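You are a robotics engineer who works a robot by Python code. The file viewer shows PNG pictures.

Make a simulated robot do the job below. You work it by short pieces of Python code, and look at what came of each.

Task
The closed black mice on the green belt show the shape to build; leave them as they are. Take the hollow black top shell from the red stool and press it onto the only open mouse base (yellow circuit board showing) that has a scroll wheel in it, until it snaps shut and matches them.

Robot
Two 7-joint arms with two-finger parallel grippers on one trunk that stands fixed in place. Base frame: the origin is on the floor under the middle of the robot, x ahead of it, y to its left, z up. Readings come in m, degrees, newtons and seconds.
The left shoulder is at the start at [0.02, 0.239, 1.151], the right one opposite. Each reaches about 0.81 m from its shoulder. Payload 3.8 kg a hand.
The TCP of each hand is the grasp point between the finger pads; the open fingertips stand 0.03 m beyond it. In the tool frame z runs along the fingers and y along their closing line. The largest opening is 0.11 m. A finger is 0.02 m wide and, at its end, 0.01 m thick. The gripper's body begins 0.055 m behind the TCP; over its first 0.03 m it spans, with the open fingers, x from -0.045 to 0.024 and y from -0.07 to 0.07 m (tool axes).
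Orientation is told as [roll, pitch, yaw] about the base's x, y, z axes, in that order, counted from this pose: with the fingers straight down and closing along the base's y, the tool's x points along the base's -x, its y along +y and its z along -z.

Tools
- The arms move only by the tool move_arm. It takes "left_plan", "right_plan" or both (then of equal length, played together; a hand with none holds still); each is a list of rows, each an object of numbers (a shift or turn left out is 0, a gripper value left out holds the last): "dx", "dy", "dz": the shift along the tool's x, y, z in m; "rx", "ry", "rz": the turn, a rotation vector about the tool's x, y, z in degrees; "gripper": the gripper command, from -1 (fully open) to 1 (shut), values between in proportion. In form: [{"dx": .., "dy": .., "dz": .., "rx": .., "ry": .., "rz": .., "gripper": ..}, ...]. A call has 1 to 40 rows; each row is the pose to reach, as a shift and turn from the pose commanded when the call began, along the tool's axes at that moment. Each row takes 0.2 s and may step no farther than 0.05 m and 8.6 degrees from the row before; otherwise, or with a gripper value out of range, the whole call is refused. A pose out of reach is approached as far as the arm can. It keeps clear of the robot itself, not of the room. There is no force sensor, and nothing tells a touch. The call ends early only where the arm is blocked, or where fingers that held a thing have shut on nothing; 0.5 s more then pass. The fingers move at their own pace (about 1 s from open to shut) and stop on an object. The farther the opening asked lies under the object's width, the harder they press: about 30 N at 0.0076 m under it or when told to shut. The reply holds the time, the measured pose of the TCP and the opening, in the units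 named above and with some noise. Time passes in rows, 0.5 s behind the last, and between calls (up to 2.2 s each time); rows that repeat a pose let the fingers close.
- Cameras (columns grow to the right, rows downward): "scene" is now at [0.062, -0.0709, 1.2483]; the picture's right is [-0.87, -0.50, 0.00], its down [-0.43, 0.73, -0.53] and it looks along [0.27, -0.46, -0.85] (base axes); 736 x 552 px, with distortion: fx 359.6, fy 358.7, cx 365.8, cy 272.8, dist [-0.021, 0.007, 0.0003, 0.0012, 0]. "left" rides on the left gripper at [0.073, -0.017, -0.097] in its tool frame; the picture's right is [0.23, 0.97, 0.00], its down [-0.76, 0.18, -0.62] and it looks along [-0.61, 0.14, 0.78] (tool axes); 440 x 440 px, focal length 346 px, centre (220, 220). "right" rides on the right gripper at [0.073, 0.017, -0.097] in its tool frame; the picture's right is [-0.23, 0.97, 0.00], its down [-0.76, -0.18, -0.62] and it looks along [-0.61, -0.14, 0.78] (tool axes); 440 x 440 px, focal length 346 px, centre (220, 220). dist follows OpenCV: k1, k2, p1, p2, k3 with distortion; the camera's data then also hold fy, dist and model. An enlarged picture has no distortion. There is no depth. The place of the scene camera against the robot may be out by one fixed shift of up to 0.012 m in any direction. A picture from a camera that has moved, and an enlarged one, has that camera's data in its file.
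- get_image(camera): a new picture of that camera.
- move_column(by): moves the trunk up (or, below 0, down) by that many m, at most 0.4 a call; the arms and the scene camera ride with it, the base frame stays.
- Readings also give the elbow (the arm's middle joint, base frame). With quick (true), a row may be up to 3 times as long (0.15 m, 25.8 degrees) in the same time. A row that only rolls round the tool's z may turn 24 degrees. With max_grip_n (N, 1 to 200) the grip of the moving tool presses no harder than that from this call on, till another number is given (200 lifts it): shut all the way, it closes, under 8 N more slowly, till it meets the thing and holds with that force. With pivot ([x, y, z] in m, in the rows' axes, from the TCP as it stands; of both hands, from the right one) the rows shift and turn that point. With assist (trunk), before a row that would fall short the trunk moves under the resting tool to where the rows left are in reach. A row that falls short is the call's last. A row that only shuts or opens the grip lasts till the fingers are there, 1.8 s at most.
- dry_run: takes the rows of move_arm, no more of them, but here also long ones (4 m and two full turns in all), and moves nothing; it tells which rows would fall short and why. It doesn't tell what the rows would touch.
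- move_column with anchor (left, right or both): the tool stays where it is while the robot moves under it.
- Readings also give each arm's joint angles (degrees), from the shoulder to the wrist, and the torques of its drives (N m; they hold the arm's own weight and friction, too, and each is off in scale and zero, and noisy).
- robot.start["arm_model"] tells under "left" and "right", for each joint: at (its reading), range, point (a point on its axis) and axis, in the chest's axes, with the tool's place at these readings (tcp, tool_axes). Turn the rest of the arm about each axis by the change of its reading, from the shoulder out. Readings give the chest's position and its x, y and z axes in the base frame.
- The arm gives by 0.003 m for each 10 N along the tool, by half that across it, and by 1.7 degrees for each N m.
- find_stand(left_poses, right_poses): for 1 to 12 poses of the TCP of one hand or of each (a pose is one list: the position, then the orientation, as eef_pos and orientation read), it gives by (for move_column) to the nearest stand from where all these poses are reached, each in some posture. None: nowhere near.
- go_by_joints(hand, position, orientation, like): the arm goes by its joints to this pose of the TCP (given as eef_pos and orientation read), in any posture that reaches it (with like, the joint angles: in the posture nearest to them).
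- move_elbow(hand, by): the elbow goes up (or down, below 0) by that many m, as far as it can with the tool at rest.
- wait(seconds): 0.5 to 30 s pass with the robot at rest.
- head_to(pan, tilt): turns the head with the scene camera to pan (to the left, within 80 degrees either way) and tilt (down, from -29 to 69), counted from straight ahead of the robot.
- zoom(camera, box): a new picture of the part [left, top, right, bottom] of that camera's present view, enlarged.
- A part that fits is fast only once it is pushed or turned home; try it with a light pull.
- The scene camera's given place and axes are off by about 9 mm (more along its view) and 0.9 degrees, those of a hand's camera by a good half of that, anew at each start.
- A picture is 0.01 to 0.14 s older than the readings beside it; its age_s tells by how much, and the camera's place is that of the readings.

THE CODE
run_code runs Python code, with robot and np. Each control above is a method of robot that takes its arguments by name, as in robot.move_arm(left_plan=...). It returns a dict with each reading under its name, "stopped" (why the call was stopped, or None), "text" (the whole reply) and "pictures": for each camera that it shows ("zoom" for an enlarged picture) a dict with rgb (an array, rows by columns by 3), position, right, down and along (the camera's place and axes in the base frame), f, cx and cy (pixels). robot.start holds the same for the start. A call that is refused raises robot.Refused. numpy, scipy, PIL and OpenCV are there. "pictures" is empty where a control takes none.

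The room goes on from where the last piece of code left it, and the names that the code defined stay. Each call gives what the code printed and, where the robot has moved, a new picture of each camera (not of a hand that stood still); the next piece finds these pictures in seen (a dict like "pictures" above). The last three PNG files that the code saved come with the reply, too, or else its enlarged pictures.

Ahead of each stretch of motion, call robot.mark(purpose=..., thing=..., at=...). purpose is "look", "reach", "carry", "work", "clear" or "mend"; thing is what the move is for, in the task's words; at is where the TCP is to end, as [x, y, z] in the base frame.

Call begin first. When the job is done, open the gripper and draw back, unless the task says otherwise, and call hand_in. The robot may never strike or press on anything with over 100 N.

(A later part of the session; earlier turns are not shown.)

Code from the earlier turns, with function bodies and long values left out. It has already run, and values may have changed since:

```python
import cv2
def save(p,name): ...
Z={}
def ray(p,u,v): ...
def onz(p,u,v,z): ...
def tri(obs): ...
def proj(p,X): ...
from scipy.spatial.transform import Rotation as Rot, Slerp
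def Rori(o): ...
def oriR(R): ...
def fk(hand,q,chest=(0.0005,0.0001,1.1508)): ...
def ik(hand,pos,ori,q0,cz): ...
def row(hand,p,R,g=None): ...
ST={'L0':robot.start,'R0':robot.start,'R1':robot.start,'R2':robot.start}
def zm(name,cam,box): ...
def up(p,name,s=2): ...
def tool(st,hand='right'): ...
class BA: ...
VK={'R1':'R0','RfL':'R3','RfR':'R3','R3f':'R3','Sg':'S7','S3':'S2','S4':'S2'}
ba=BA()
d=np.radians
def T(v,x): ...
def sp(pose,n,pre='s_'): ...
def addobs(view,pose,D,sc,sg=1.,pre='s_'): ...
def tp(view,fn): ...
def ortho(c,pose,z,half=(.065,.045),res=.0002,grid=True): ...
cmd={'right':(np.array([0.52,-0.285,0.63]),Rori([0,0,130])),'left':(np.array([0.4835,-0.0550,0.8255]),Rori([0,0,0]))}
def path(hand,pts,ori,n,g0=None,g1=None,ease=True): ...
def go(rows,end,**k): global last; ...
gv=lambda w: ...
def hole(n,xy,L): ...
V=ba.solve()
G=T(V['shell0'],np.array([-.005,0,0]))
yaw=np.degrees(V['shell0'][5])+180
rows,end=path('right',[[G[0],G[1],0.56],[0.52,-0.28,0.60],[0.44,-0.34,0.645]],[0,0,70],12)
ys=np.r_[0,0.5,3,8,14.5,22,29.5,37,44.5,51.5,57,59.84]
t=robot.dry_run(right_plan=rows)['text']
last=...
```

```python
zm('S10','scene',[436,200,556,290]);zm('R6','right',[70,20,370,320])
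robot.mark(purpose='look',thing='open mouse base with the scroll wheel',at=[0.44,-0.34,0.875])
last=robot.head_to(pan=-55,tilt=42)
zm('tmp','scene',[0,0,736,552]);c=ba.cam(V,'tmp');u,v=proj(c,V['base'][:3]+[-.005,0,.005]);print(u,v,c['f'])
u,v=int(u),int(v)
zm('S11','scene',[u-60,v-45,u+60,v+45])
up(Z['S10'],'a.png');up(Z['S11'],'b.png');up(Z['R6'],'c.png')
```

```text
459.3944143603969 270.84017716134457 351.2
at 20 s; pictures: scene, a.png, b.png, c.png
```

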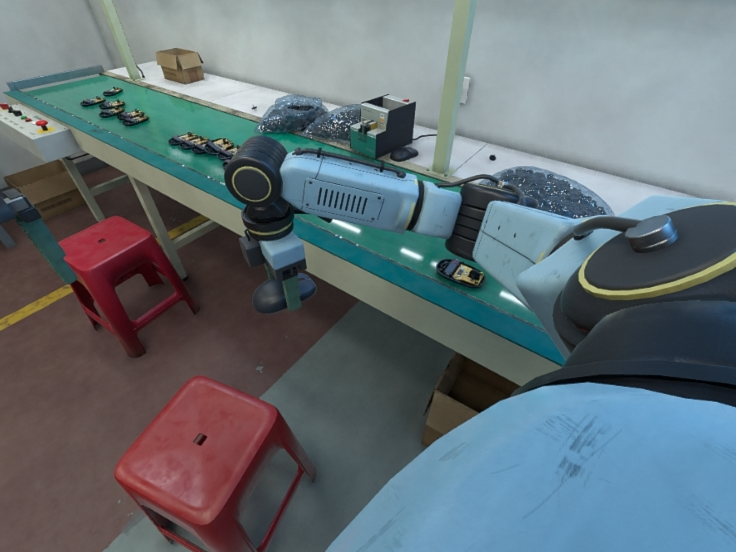

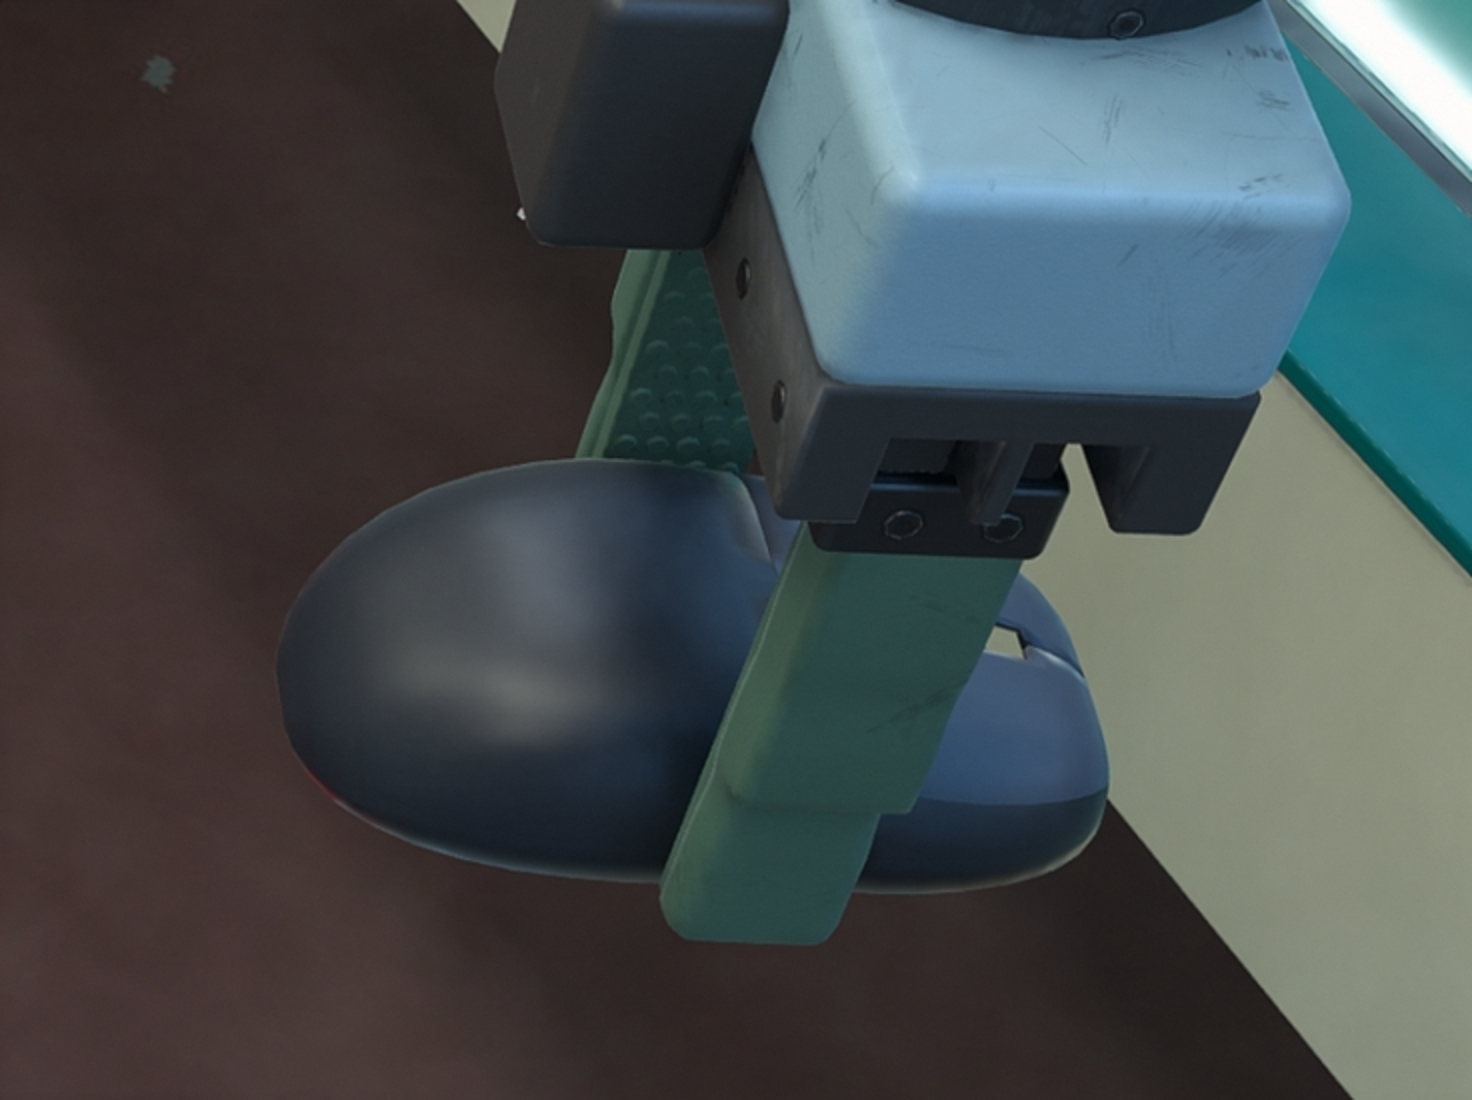

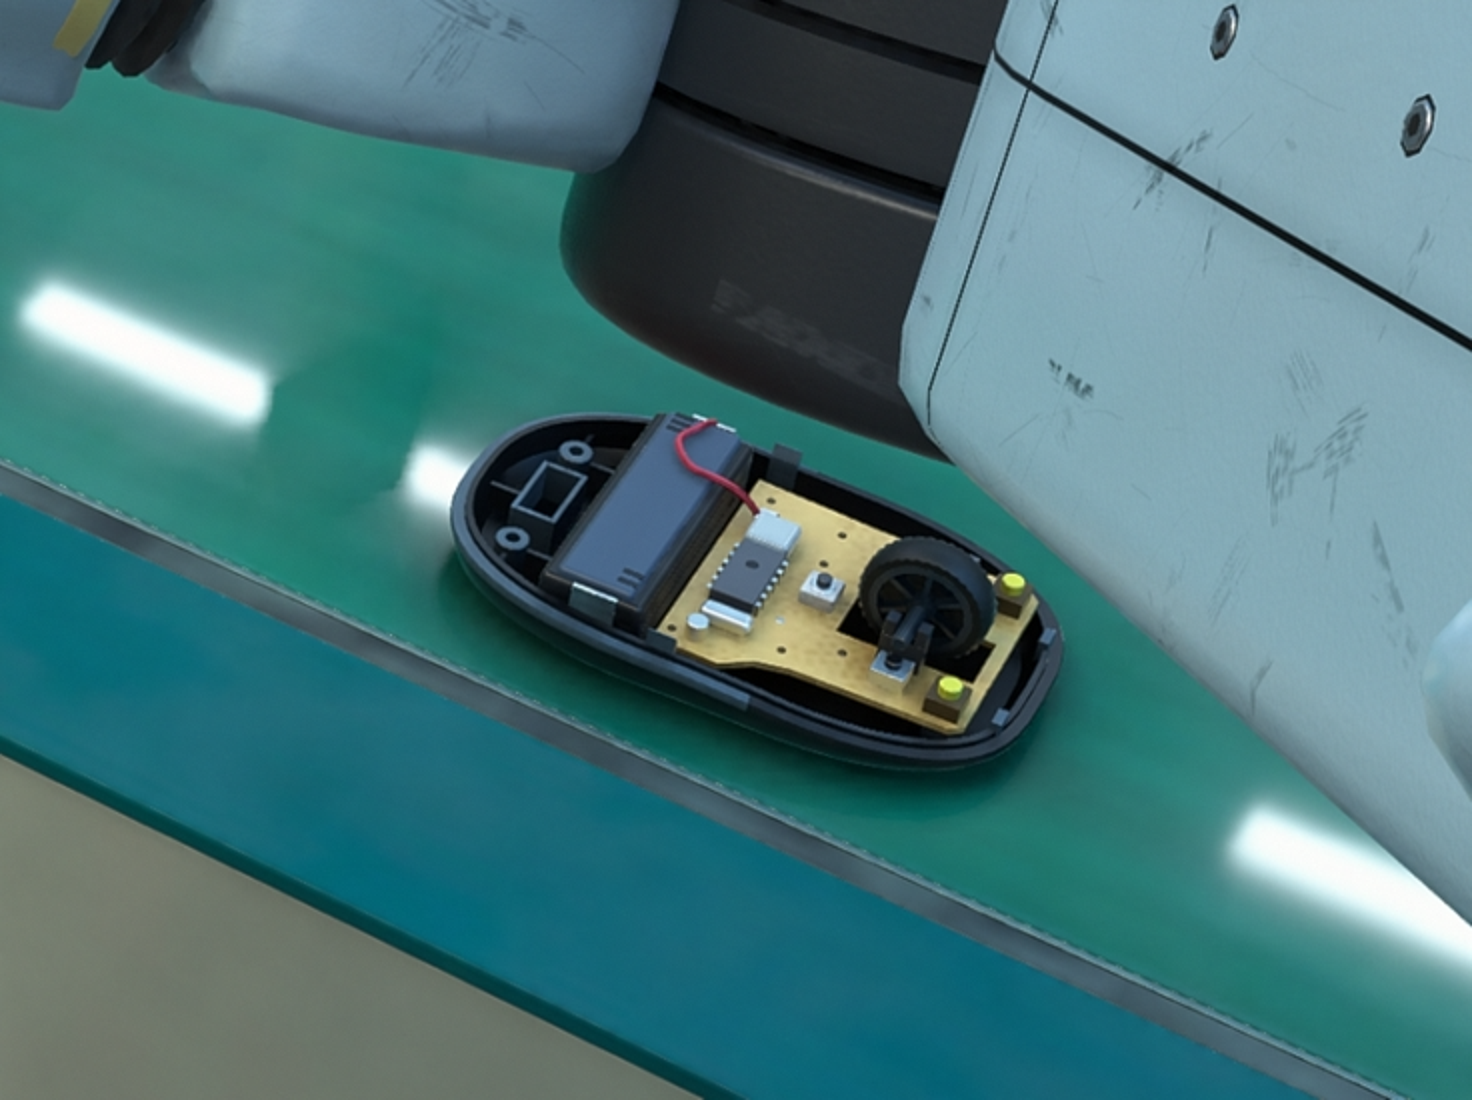

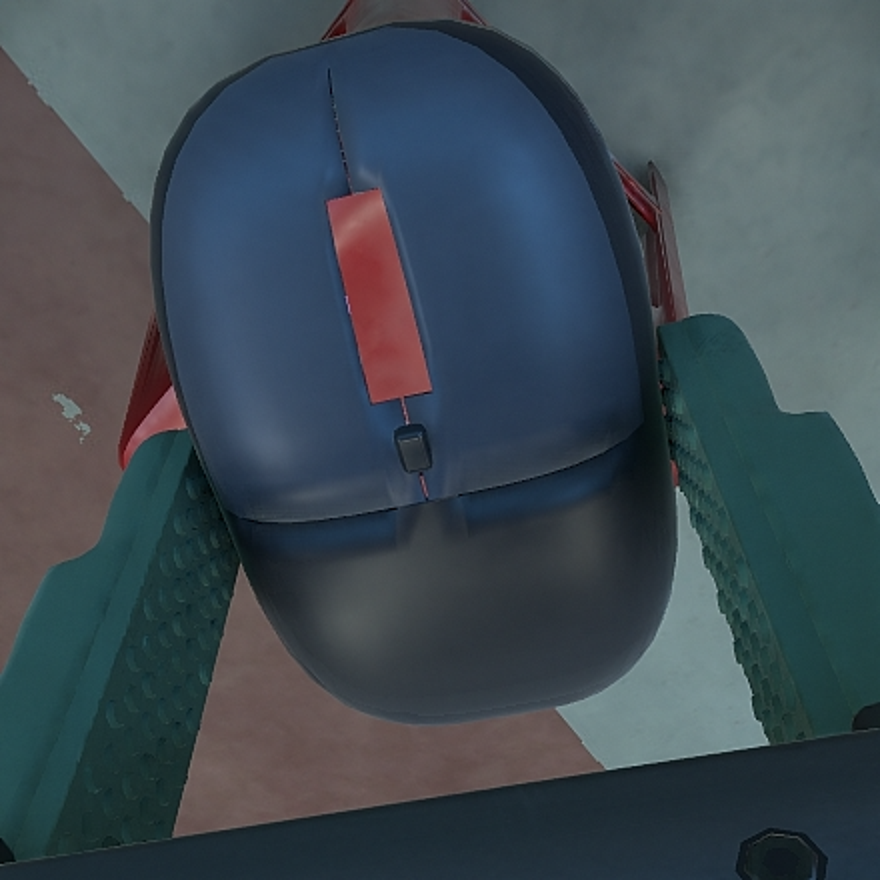

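```python
c6=ba.cam(V,'R6');p6,R6=tool(ST['R6'])
def camat(p,R):
    A=R@R6.T
    return dict(position=np.array(p)+A@(c6['position']-p6),right=A@c6['right'],down=A@c6['down'],along=A@c6['along'],f=346.2,cx=220,cy=220)
th=np.linspace(0,2*np.pi,40);ring=np.stack([.053*np.sign(np.cos(th))*abs(np.cos(th))**.75,.032*np.sign(np.sin(th))*abs(np.sin(th))**.75,0*th+.003],1)
im=robot.get_image(camera='right')['pictures']['right']['rgb'].copy()
for p,yw,col in [((0.25,-0.56,0.86),3,(255,255,0)),((0.25,-0.575,0.84),3,(255,0,0)),((0.265,-0.565,0.84),3,(0,255,0)),((0.24,-0.575,0.845),3,(255,255,255))]:
    uv=proj(camat(p,Rori([0,0,yw])),T(V['base'],ring));cv2.polylines(im,[uv.astype(np.int32)],True,col,1)
up(im,'a.png')
rows,end=path('right',[[0.27,-0.43,0.88],[0.252,-0.57,0.845]],[0,0,3.3],12)
print(robot.dry_run(right_plan=rows+[row('right',[0.26,-0.661,0.83],end[1]),row('right',[0.26,-0.661,0.775],end[1])])['text'])
```

```text
every row is in reach
at 20 s; pictures: scene, a.png
```

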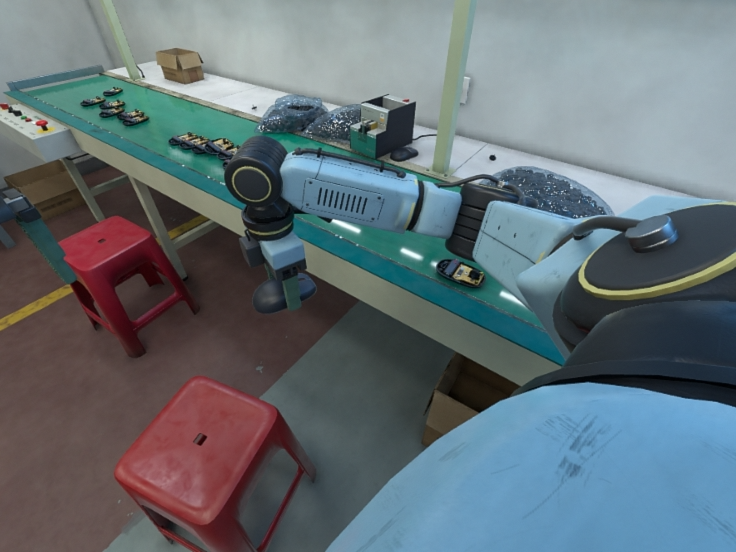

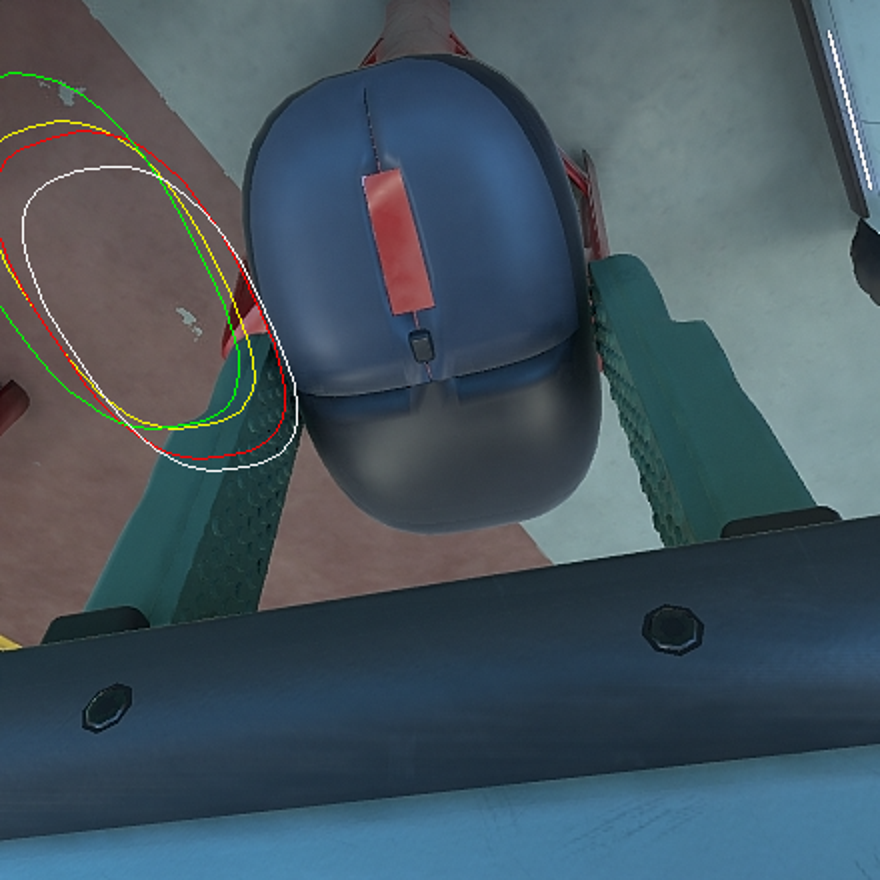

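```python
im=robot.get_image(camera='right')['pictures']['right']['rgb'].copy()
for p,yw,col in [((0.255,-0.57,0.875),3,(255,255,0)),((0.26,-0.58,0.865),3,(255,0,0)),((0.26,-0.58,0.885),3,(0,255,0)),((0.25,-0.57,0.885),3,(255,255,255))]:
    uv=proj(camat(p,Rori([0,0,yw])),T(V['base'],ring));cv2.polylines(im,[uv.astype(np.int32)],True,col,1)
up(im,'a.png')
```

```text
at 20 s; pictures: a.png
```

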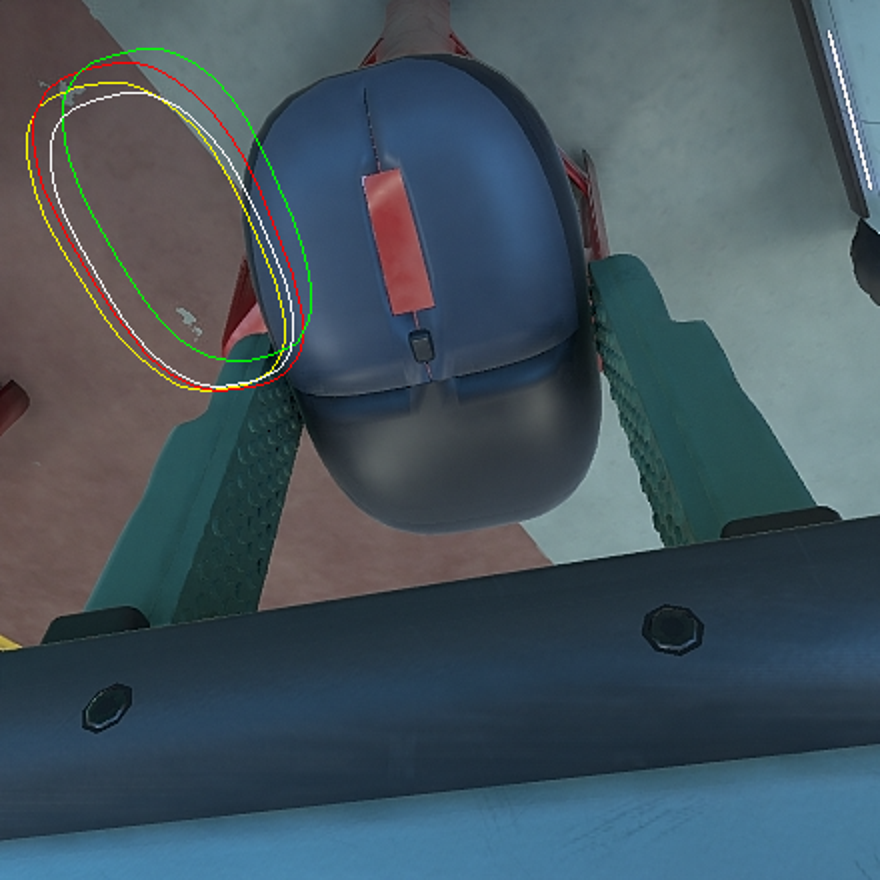

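```python
robot.mark(purpose='carry',thing='top shell to the open mouse base with the scroll wheel',at=[0.26,-0.566,0.876])
rows,end=path('right',[[0.29,-0.44,0.878],[0.26,-0.566,0.876]],[0,0,3.3],12)
go(rows,end)
zm('R7','right',[0,25,170,195]);zm('R7s','right',[70,20,370,320]);VK['R7s']='R7'
zm('S12','scene',[u-60,v-45,u+60,v+45])
up(Z['R7'],'a.png',3);up(Z['S12'],'b.png')
```

```text
{'stopped': None, 'clock': 22.4, 'right_eef_pos': [0.2583, -0.566, 0.8767], 'right_orientation': [-0.2, 0.1, 3.2], 'right_opening': 0.0635, 'right_joint angles': [13.1, 110.4, -48.3, 107.9, 101.4, -52.5, -0.2], 'right_joint torques': [4.62, 12.85, 5.31, -2.8, 0.0, -0.06, -0.2], 'right_elbow': [0.0189, -0.5489, 1.2462], "right joints allow a turn about the tool's z of": [210.0, -170.0], 'chest position': [0.0006, -0.0006, 1.1506]}
at 22 s; pictures: scene, right, a.png, b.png
```

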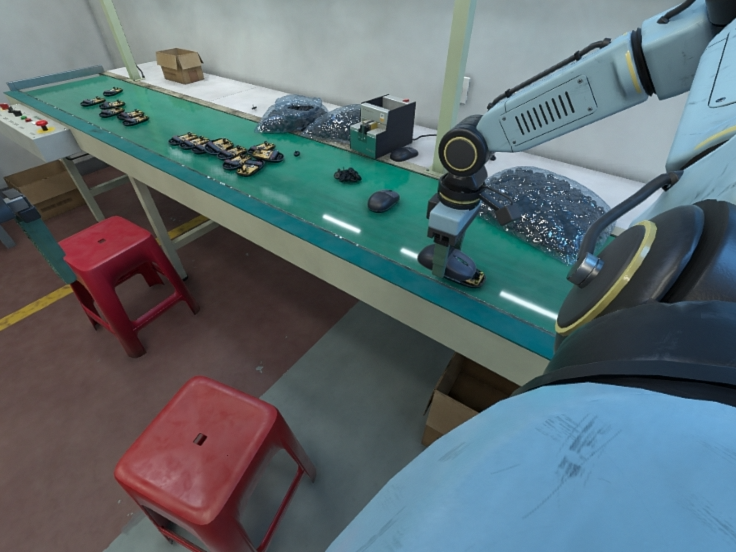

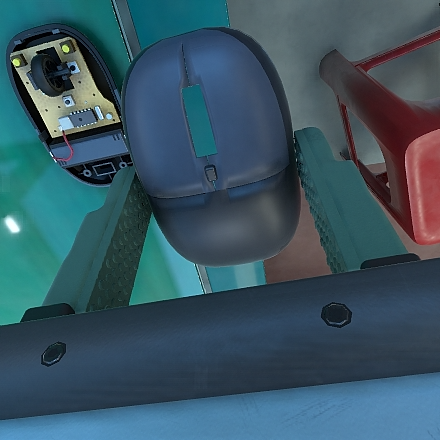

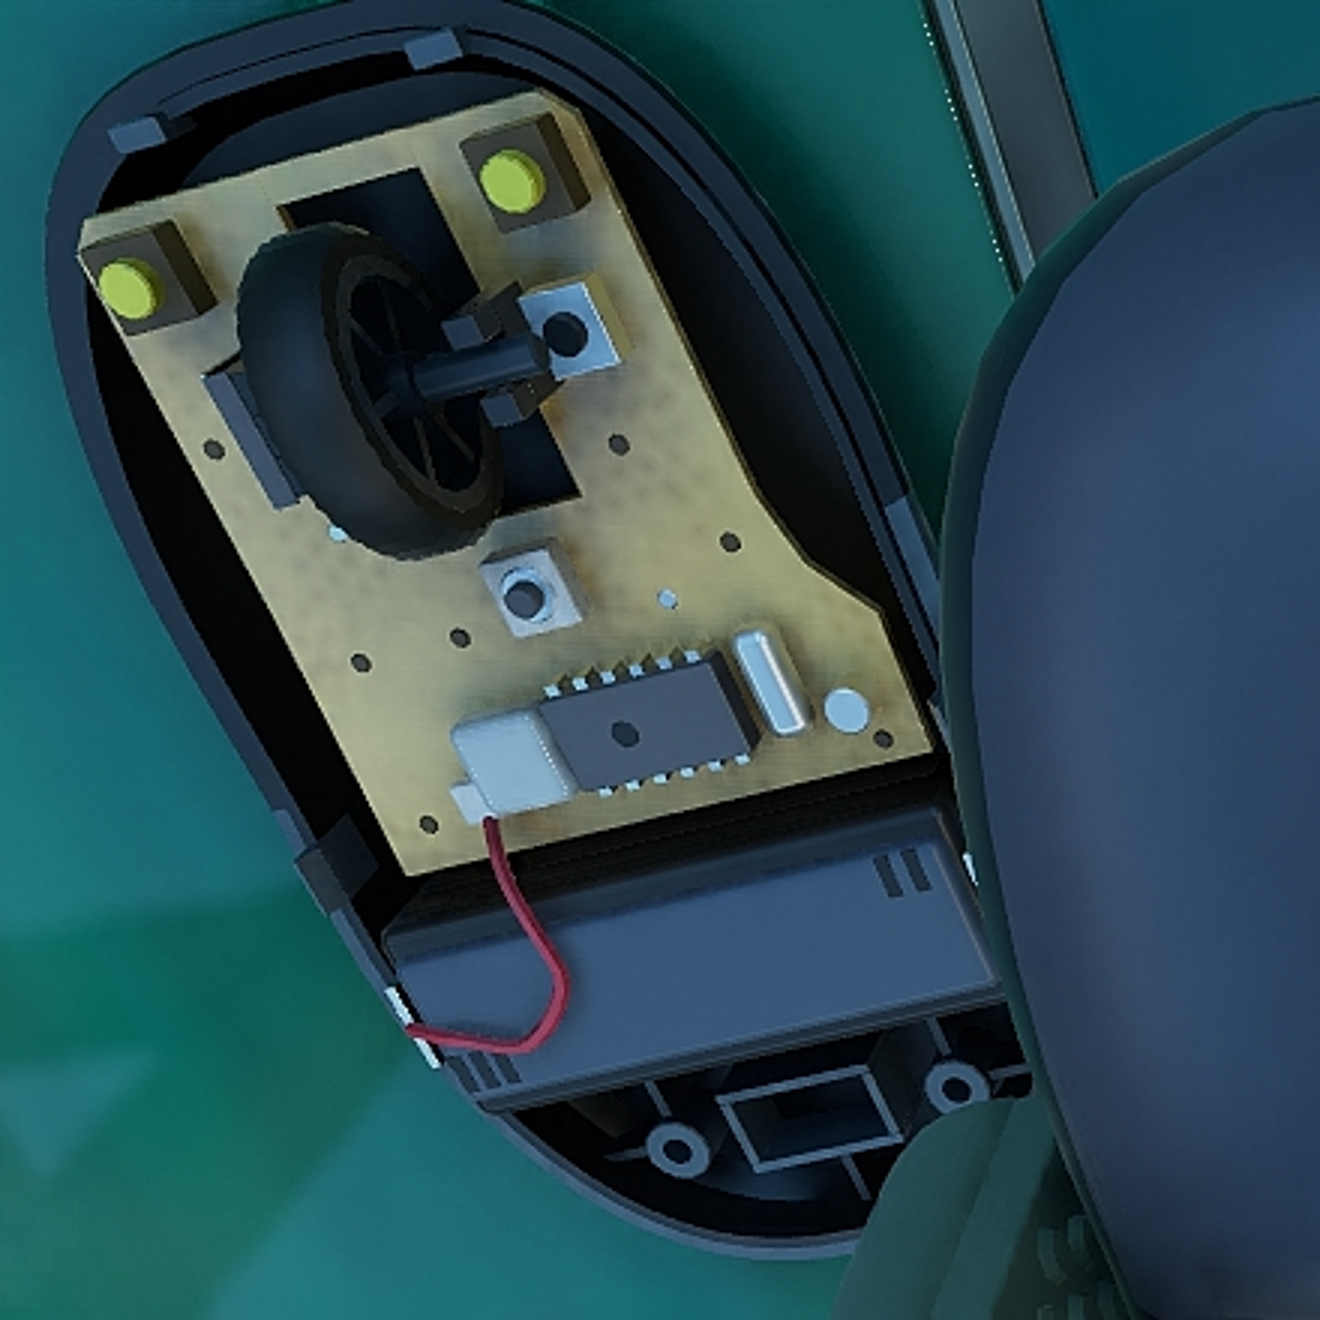

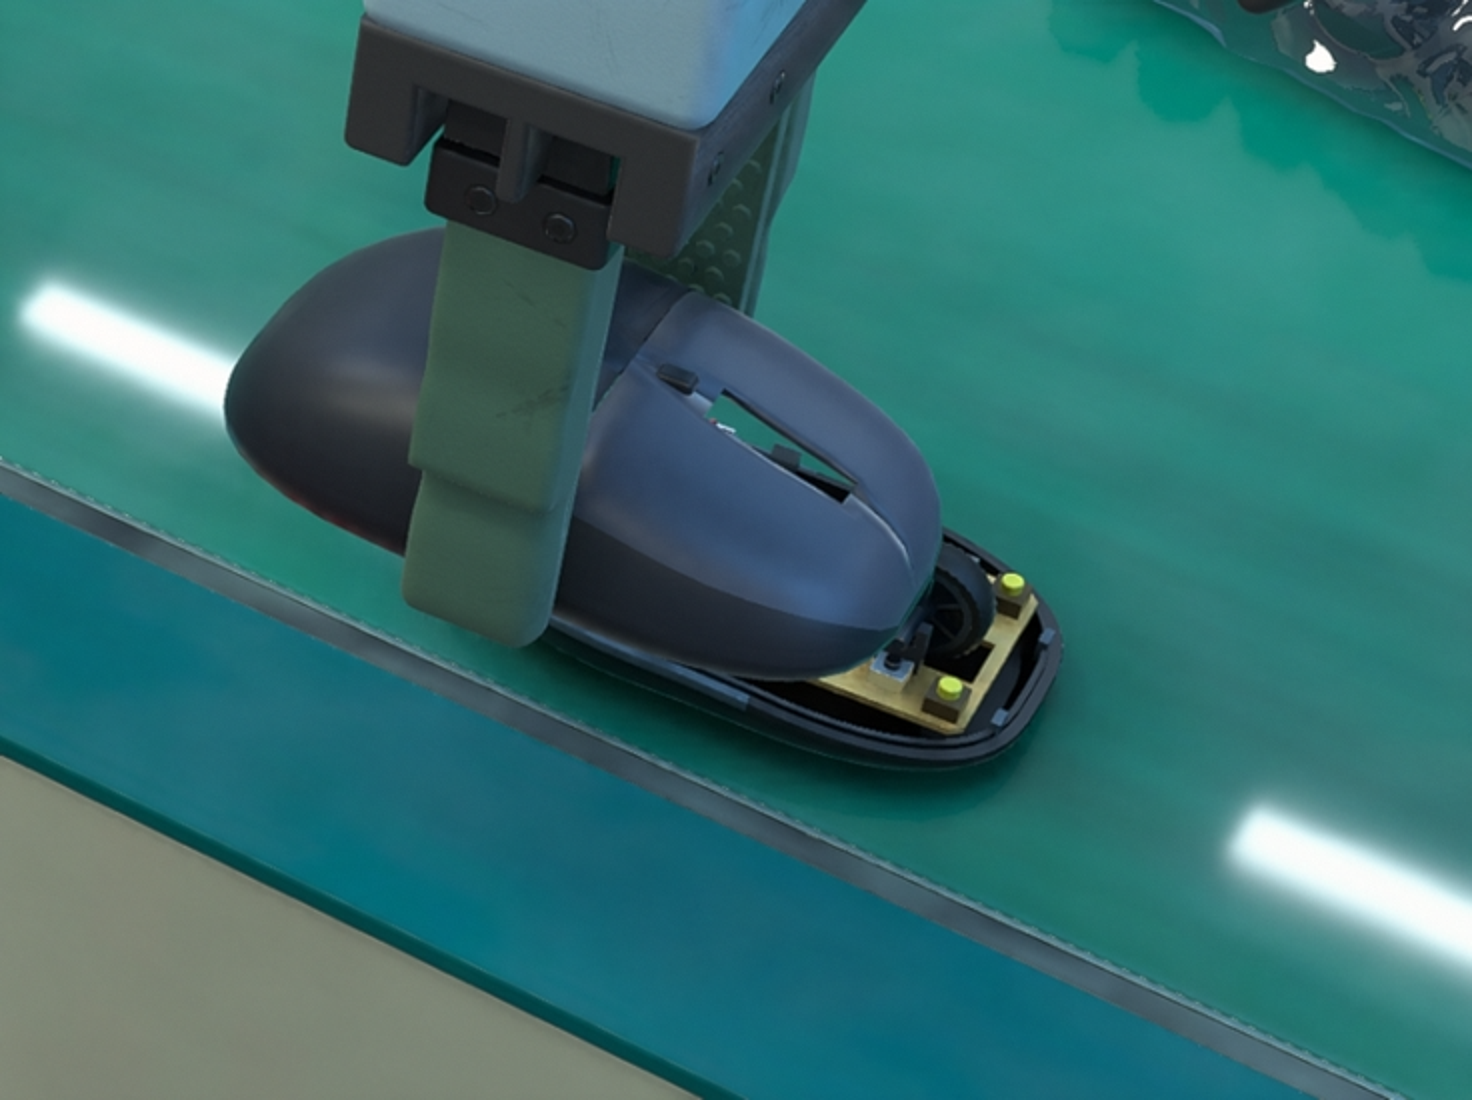

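```python
bp={'btn':[.04,.012,.005],'ftab':[.048,.01,0]}
for n,vv in bp.items(): ba.add('b_'+n,vv,[1,1,1])
for n in('dpisw','chip','hA','hB','hC','hD','hE','hF','solder','cap'): ba.add('b_'+n,[0.005,0,0],[1,1,1])
addobs('R7','base',{'btn+':(127,291),'btn-':(510,183),'ftab+':(132,137),'ftab-':(431,51),'boss+':(678,1150),'boss-':(954,1088),'boxF+':(720,1101),'boxF-':(864,1067),'boxR-':(901,1138),'boxR+':(759,1171),'dpisw':(521,600),'chip':(625,734),'hA':(429,824),'hB':(361,662),'hC':(460,638),'hD':(619,444),'hE':(730,542),'hF':(883,739),'solder':(667,598),'cap':(846,710)},3,.7,'b_')
addobs('S11','base',{'btn+':(1013,580),'btn-':(950,685),'ftab+':(1049,636),'ftab-':(1000,717),'boss+':(576,451),'boss-':(512,538),'dpisw':(824,579),'chip':(752,565),'hA':(771,500),'hB':(842,535),'hC':(823,563),'hD':(842,652),'hE':(781,650),'hF':(672,628),'solder':(779,621),'cap':(697,621)},2,.7,'b_')
addobs('S2','base',{'btn-':(670,402),'ftab-':(697,437),'dpisw':(605,299),'chip':(556,267),'hA':(588,238),'hB':(632,281),'hE':(549,324),'hF':(474,276),'cap':(497,281)},1,1.5,'b_')
VK['S12']='S11'
# tool pose from the hand camera's own pose (finer than the noisy TCP reading)
Ms=[];ts=[]
for k in('R0','R3','R4','R5','R6','R7'):
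    p,R=tool(ST[k]);Rc=np.array([Z[k]['right'],Z[k]['down'],Z[k]['along']]).T;Ms.append(R.T@Rc);ts.append(R.T@(Z[k]['position']-p));print(k,ts[-1])
Mtc=Rot.from_matrix(Ms).mean().as_matrix();ttc=np.mean(ts,0)
def toolc(k):
    Rc=Rot.from_matrix(np.array([Z[k]['right'],Z[k]['down'],Z[k]['along']]).T).as_matrix();R=Rc@Mtc.T
    return Z[k]['position']-R@ttc,R
FL=np.diag([1.,-1,-1])
def toolV(V,k,pr):
    p,R=pr;vk='v_'+VK.get(k,k)
    if vk in V:
        dR=Rot.from_rotvec(V[vk][3:]).as_matrix();o=Z[k]['position']
        return o+V[vk][:3]+dR@(p-o),dR@R
    return p,R
def hp(k,n,held='held'):
    pr=toolc(k);f=sp(held,n)
    def g(V):
        p,R=toolV(V,k,pr);return p+R@FL@f(V)
    return g
ba.add('held',[.005,0,-.0335,0,0,0],[.003,.002,.001,d(.4),d(.4),d(2)])
HO={'slotF-':(381,188),'slotF+':(326,200),'slotR-':(432,392),'slotR+':(370,404),'seamC':(427,499),'seam-':(643,424),'dpi':(413,450)}
for n,uv in HO.items(): ba.obs.append(('R7s',n,hp('R7',n),np.array(uv)/2,.7))
for n,uv in {'slotR+':(724,388),'slotF+':(859,484),'slotF-':(843,504),'slotR-':(703,416),'dpi':(678,374),'seamC':(636,356)}.items(): ba.obs.append(('S12',n,hp('R7',n),np.array(uv)/2,1))
V=ba.solve()
for n in V: print(n,V[n],ba.sd[n])
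print(np.degrees(V['held'][3:]),np.degrees(V['base'][3:]))
zm('R7b','right',[0,15,180,195]);VK['R7b']='R7'
zm('S13','scene',[323,156,443,246]);VK['S13']='S11'
ims=[ortho(ba.cam(V,k),V['base'],-.002) for k in('R7b','S11','R1','S2')]
save(np.vstack([np.hstack(ims[:2]),np.hstack(ims[2:])]),'a.png');up(Z['S13'],'b.png');up(Z['R7s'],'c.png')
```

```text
R0 [ 0.0724  0.0169 -0.0982]
R3 [ 0.0726  0.0174 -0.0973]
R4 [ 0.0737  0.0172 -0.0971]
R5 [ 0.074   0.0157 -0.0979]
R6 [ 0.0738  0.0175 -0.0986]
R7 [ 0.0722  0.0175 -0.0985]
cost 53.13462058774131 428 164
R3 slotF-[ 0.4 -1.1] slotF+[-0.4  0.1] slotR-[ 0.2 -0.9] slotR+[-0.4 -0.1] seamC[-0.2 -0.2] seam-[-0.6  0.5] dpi[0.8 1.3] h2[-0.5 -1.1]
L3 seam-[-0.2  0.4] seam+[0.5 0.1] seamC[-0.4 -0.8] slotF-[-0.6  0.3] slotF+[-0.3 -0.2] slotR-[0.1 0.1] slotR+[0.7 0.3] dpi[0.5 0.4] h1[ 0.3 -0.4] h2[ 0.2 -0.9] h3[-0.3 -0.4]
S7 seam-[0.2 0.4] slotF+[-0.5 -0.7] slotF-[ 1.6 -0.4] slotR+[-0.5  0.1] slotR-[1.1 0.3] dpi[ 0.5 -0.5] seamC[-1.4 -0.5] h1[-0.1 -0.3] h2[-2. -1.] h3[1.6 0.2]
L0 dpi[-1.1  1. ] seam-[-0.5 -0.5] seam+[0.9 0. ]
R0 dpi[0.5 1. ] seam-[-0.6 -0.4]
S3 dpi[-0.4  1.2] seam-[ 0.5 -0. ]
RfL tip[0.2 0.5] tip[1.2 1.1]
RfR tip[-0.9 -0.2] tip[ 0.2 -1.5]
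Sg tip[-1.8 -0.4] tip[-0.5 -1.7] tip[-1.  -1.3] screw[0.9 1.2] screw[0.9 0.8] screwo[0.2 1. ] screwo[0.9 0.4]
R3f screw[-0.2  0.9] screw[0.1 0.1]
R1 boss+[0.  0.4] boss-[ 0.1 -1.4] boxF+[ 0.2 -0.4] boxF-[-0.   1.5] boxR-[-0.4 -0.7] boxR+[ 0.4 -0.1]
S2 boss+[0.2 0.1] boss-[ 0.8 -0.1] boxR+[-0.3  0. ] boxR-[-1.2 -0.7] boxF-[-0.7 -0.6] boxF+[ 0.3 -0.1] btn-[0.7 0.3] ftab-[-0.1 -0. ] dpisw[0.9 0.6] chip[-0.4  0.2] hA[ 0.1 -0.4] hB[-0.1 -0.3] hE[0.1 0.1] hF[ 0.3 -0.3] cap[-0.  -0.3]
R4 slotF-[-0.1  0.7] slotF+[0.6 1. ] slotR-[0.  0.1] slotR+[0.8 0.2] seamC[ 0.1 -0.9] seam-[-0.5  0.2] dpi[-0.3 -0.9] h1[-0.1 -0.3] h2[ 1.  -0.1] h3[-1.4  1.4]
S8 screw[-0.3 -0.7] screwo[-0.7  0.3] screwo[-0.6 -0.9]
R7 btn+[-0.2  0.4] btn-[-0.1  0.4] ftab+[ 0.4 -0.1] ftab-[ 0.1 -0.4] boss+[ 0.2 -0.1] boss-[0.5 0.3] boxF+[-0.4 -0.5] boxF-[-0.1  0.1] boxR-[-0.1  0.4] boxR+[-0.4 -0.3] dpisw[0.  0.3] chip[ 0.  -0.1] hA[0. 0.] hB[0.  0.1] hC[0.  0.1] hD[0. 0.] hE[0. 0.] hF[-0.  -0.2] solder[0.  0.1] cap[0.  0.1]
S11 btn+[0.2 0.5] btn-[0.2 0.5] ftab+[-0.3 -0.7] ftab-[ 0.2 -0.1] boss+[-0.2  0.2] boss-[ 0.2 -0.2] dpisw[-0.   0.3] chip[ 0.  -0.2] hA[0.1 0.1] hB[0.2 0.1] hC[0.2 0.1] hD[0.1 0. ] hE[-0.  0.] hF[-0.3 -0.1] solder[0.1 0.1] cap[0.1 0.2]
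R7s slotF-[-0.4 -0.7] slotF+[ 0.3 -0.3] slotR-[-0.1 -0.2] slotR+[0.3 0.1] seamC[-0.4  0.2] seam-[ 0.1 -0.3] dpi[-0.1  0. ]
S12 slotR+[-0.1 -0.4] slotF+[-1.2 -1.5] slotF-[-1.2  0.4] slotR-[ 0.4 -0.5] dpi[0.1 0.4] seamC[-0.7 -0.5]
cam_scene [-0.0063 -0.0004  0.0009 -0.0073 -0.0105 -0.0127] [0.0012 0.0015 0.001  0.002  0.0017 0.0015]
cam_left [ 0.0053 -0.0001  0.0035 -0.001   0.0061 -0.0109] [0.0021 0.0017 0.002  0.0028 0.0037 0.0039]
cam_right [ 0.0006 -0.0003 -0.0007 -0.007  -0.0044  0.0041] [0.0003 0.0004 0.0007 0.0013 0.001  0.0014]
shell0 [ 0.5596 -0.1701  0.444   0.001   0.0009 -0.875 ] [0.0003 0.0003 0.0007 0.0047 0.0051 0.0041]
s_slotF [0.0346 0.0031 0.0179] [0.0002 0.0001 0.0004]
s_slotR [0.0127 0.0037 0.0251] [0.0002 0.0001 0.0003]
s_seam [0.0002 0.0278 0.0207] [0.0002 0.0001 0.0003]
s_seamC [ 0.    -0.     0.028] [0. 0. 0.]
s_dpi [ 0.0069 -0.      0.0274] [0.0002 0.     0.0003]
tip [0.0098 0.0556 0.0297] [0.0001 0.0002 0.0005]
screw [ 0.0234  0.0252 -0.0643] [0.0004 0.0002 0.0006]
screwo [0.0459] [0.0002]
base [ 0.2586 -0.6593  0.7589  0.0002 -0.      3.1999] [0.0006 0.0005 0.0008 0.0017 0.0017 0.003 ]
b_boss [-0.037   0.0139 -0.    ] [0.     0.0001 0.    ]
b_boxF [-0.0324  0.0072  0.0011] [0.0001 0.0001 0.0002]
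b_boxR [-0.0403  0.0072  0.0009] [0.0001 0.0001 0.0002]
v_R3 [ 0.0001 -0.0001  0.0002 -0.0004 -0.0007 -0.    ] [0.0003 0.0003 0.0003 0.0008 0.0009 0.0008]
v_L3 [-0.0001  0.0001 -0.      0.0003  0.0003  0.0002] [0.0003 0.0003 0.0003 0.0008 0.0008 0.0009]
v_S7 [-0.0002 -0.0002 -0.0001  0.      0.0001 -0.0024] [0.0003 0.0003 0.0003 0.0007 0.0007 0.0012]
v_L0 [ 0.0001 -0.0001  0.     -0.0004 -0.0004  0.    ] [0.0003 0.0003 0.0003 0.0008 0.0008 0.0009]
v_R0 [-0.0001  0.0001 -0.0001  0.0004  0.     -0.0004] [0.0003 0.0003 0.0003 0.0007 0.0008 0.0008]
v_S2 [-0.     -0.0001  0.0001 -0.0017  0.0003  0.0003] [0.0003 0.0003 0.0003 0.0009 0.0007 0.0008]
stoolz [0.4441] [0.0008]
h1 [ 0.6013 -0.1245] [0.0005 0.0005]
h2 [ 0.6067 -0.1472] [0.0004 0.0004]
h3 [ 0.5782 -0.1297] [0.0004 0.0005]
v_R4 [-0.0005  0.0004 -0.      0.0005  0.0006  0.0001] [0.0003 0.0003 0.0003 0.0009 0.0009 0.0009]
b_btn [0.0427 0.0156 0.0062] [0.0002 0.0001 0.0004]
b_ftab [0.0514 0.0121 0.0007] [0.0002 0.0001 0.0004]
b_dpisw [ 0.0147 -0.0006  0.0052] [0.0002 0.0004 0.0006]
b_chip [ 0.0026 -0.0031  0.0048] [0.0002 0.0004 0.0006]
b_hA [-0.0019  0.0189  0.0013] [0.0002 0.0005 0.0006]
b_hB [0.0122 0.0169 0.0012] [0.0002 0.0005 0.0006]
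b_hC [0.0121 0.0078 0.0014] [0.0003 0.0005 0.0007]
b_hD [ 0.0232 -0.0124  0.0016] [0.0003 0.0004 0.0007]
b_hE [ 0.0141 -0.0172  0.0013] [0.0002 0.0004 0.0005]
b_hF [-0.0038 -0.0222  0.0013] [0.0002 0.0004 0.0005]
b_solder [ 0.0111 -0.01    0.0008] [0.0003 0.0004 0.0007]
b_cap [ 0.0001 -0.0215  0.0043] [0.0002 0.0004 0.0005]
held [ 0.0058  0.0002 -0.0336 -0.0005 -0.0015 -0.0074] [0.0004 0.0003 0.0006 0.0066 0.0065 0.0053]
v_R7 [-0.0004 -0.0002 -0.0001 -0.0003 -0.0002  0.0002] [0.0003 0.0003 0.0003 0.0008 0.0008 0.0008]
v_S11 [ 0.0005  0.0001  0.      0.0008 -0.0009  0.002 ] [0.0004 0.0003 0.0003 0.0007 0.0009 0.0011]
[-0.0273 -0.0855 -0.4258] [  0.0135  -0.     183.3385]
at 22 s; pictures: a.png, b.png, c.png
```

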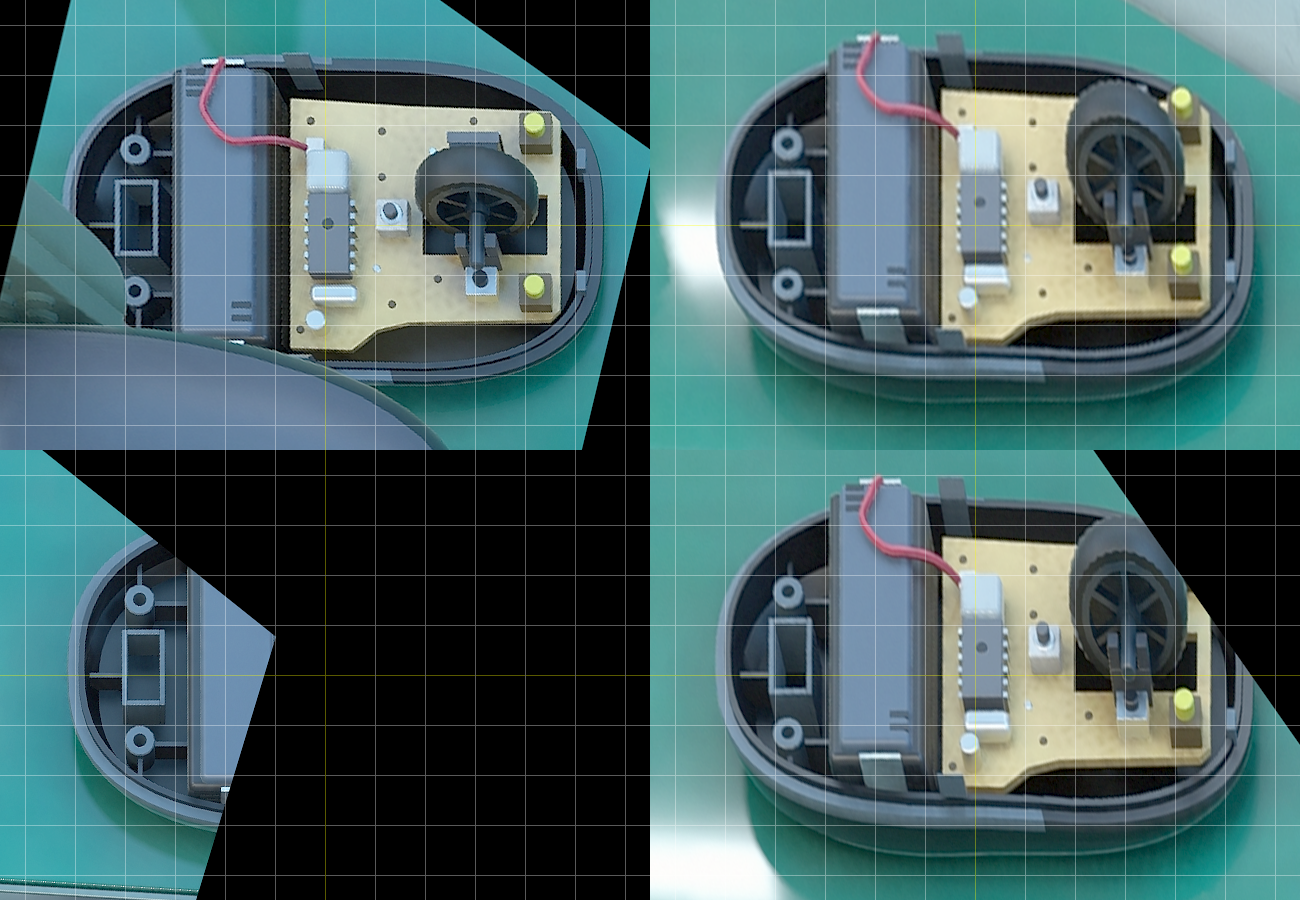

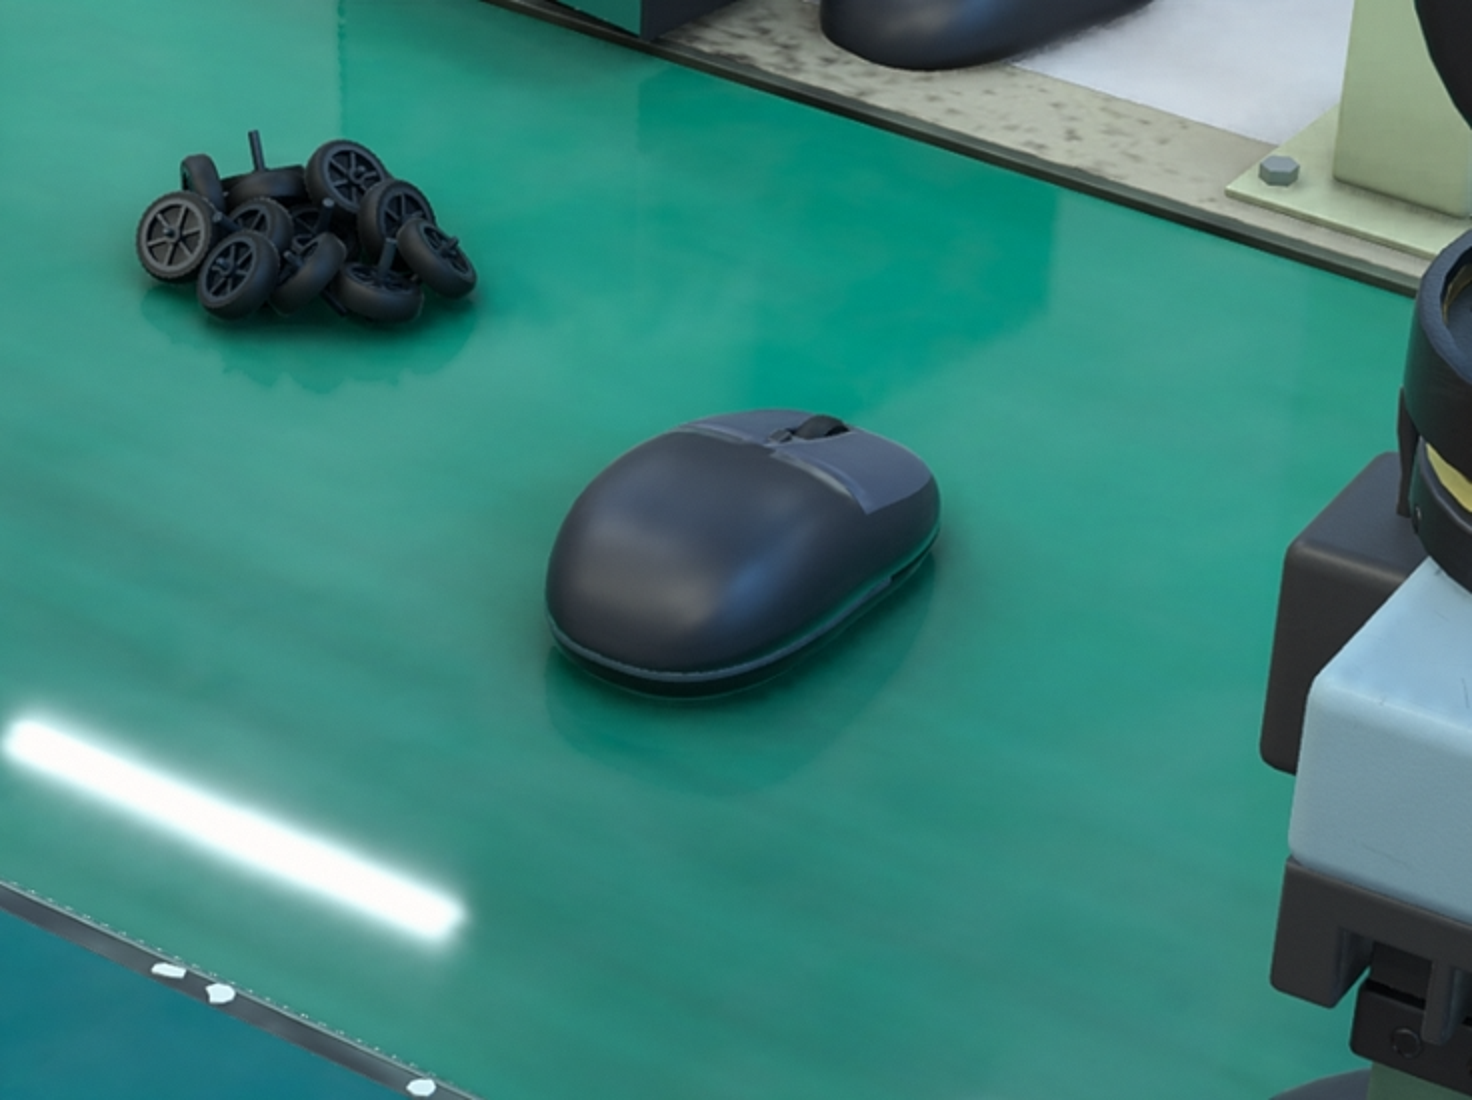

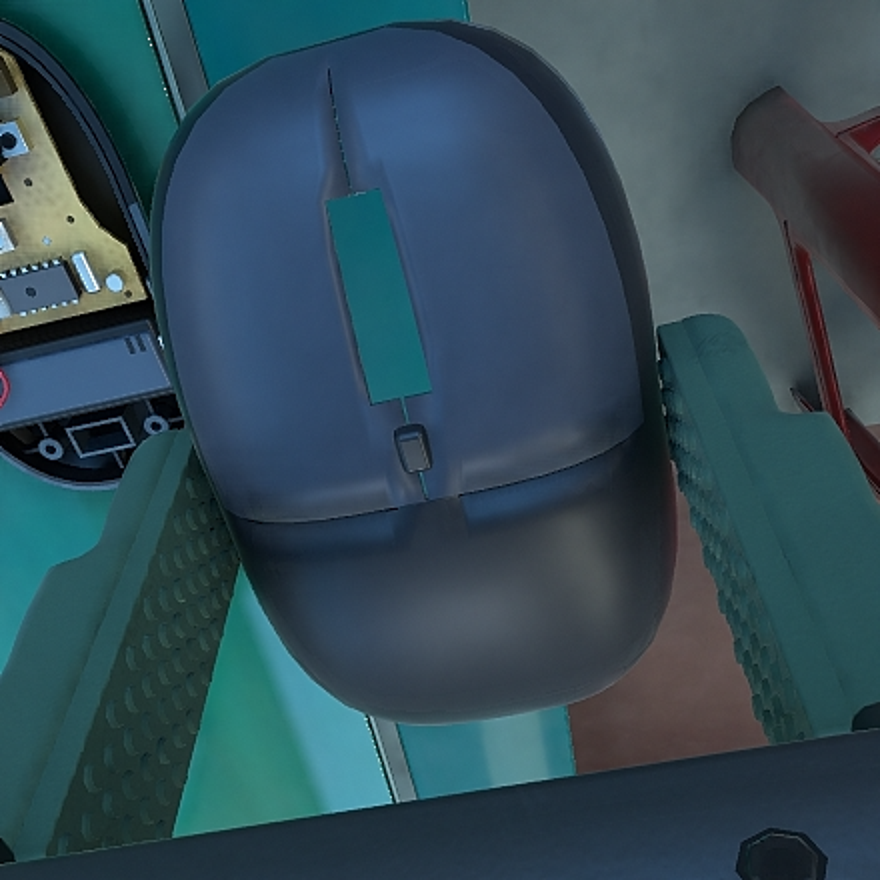

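```python
C={k:ba.cam(V,k) for k in Z}
def inb(X,pose=None):
    pose=V['base'] if pose is None else pose
    return Rot.from_euler('xyz',pose[3:]).inv().apply(X-pose[:3])
for n,a,b in [('axle end',(545,350),(901,637)),('hub',(402,380),(925,606)),('rim step',(906,497),(748,703)),('tab top',(308,882),(787,447))]:
    X,e=tri([(C['R7'],a[0]/3,a[1]/3),(C['S11'],b[0]/2,b[1]/2)]);print(n,X,inb(X),e)
def target(V,zs,xo=.0077):
    """tool pose that puts the shell origin at base-frame (xo,0,zs), tool upright"""
    yw=np.degrees(V['base'][5]-V['held'][5])-180;R=Rori([0,0,yw])
    return T(V['base'],np.array([xo,0,zs]))-R@FL@V['held'][:3],yw
Pt,yw=target(V,-.001);print(Pt,yw,'cmd',cmd['right'][0],'is',toolc('R7')[0],oriR(toolc('R7')[1]))
rows,end=path('right',[[Pt[0]+.001,Pt[1]+.015,0.865],[Pt[0],Pt[1],0.855],[Pt[0],Pt[1],0.84],[Pt[0],Pt[1],Pt[2]+.022]],[0,0,yw],11)
print([(cmd['right'][0]+cmd['right'][1]@[r_['dx'],r_['dy'],r_['dz']]).round(3).tolist() for r_ in rows])
robot.mark(purpose='carry',thing='top shell onto the open mouse base with the scroll wheel',at=[float(x) for x in Pt])
go(rows,end)
zm('R8','right',[70,0,370,300]);zm('S14','scene',[u-60,v-52,u+60,v+38])
up(Z['R8'],'a.png');up(Z['S14'],'b.png');print(toolc('R8')[0],oriR(toolc('R8')[1]))
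```

```text
axle end [ 0.2251 -0.646   0.7709] [ 0.0327 -0.0152  0.0121] [6.522673885266694e-05, 6.52267388526371e-05]
hub [ 0.2257 -0.6586  0.7684] [ 0.0328 -0.0026  0.0095] [5.181001838265122e-05, 5.181001838264319e-05]
rim step [ 0.2426 -0.6279  0.7597] [ 0.0141 -0.0322  0.0009] [8.696187317679982e-05, 8.696187317679775e-05]
tab top [ 0.2638 -0.6886  0.7638] [-0.0035  0.0296  0.0049] [0.00042048950243266564, 0.000420489502432691]
[ 0.2567 -0.6591  0.7915] 3.764305418019461 cmd [ 0.26  -0.566  0.876] is [ 0.2592 -0.5655  0.8773] [-0.2773  0.1259  3.2368]
[[0.26, -0.583, 0.874], [0.259, -0.602, 0.87], [0.258, -0.62, 0.866], [0.258, -0.635, 0.861], [0.257, -0.646, 0.856], [0.257, -0.653, 0.849], [0.257, -0.656, 0.842], [0.257, -0.658, 0.834], [0.257, -0.659, 0.827], [0.257, -0.659, 0.819], [0.257, -0.659, 0.813]]
{'stopped': None, 'clock': 25.0, 'right_eef_pos': [0.2575, -0.6577, 0.8138], 'right_orientation': [0.1, 0.2, 3.7], 'right_opening': 0.0635, 'right_joint angles': [13.0, 98.0, -51.8, 83.1, 105.0, -53.5, -20.1], 'right_joint torques': [4.64, 16.15, 5.36, -2.62, -0.1, 0.05, -0.16], 'right_elbow': [0.0322, -0.5612, 1.1741], "right joints allow a turn about the tool's z of": [190.0, -150.0], 'chest position': [0.0008, -0.0008, 1.1506]}
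[ 0.2585 -0.6581  0.8126] [-0.0385  0.1889  3.6466]
at 25 s; pictures: scene, right, a.png, b.png
```

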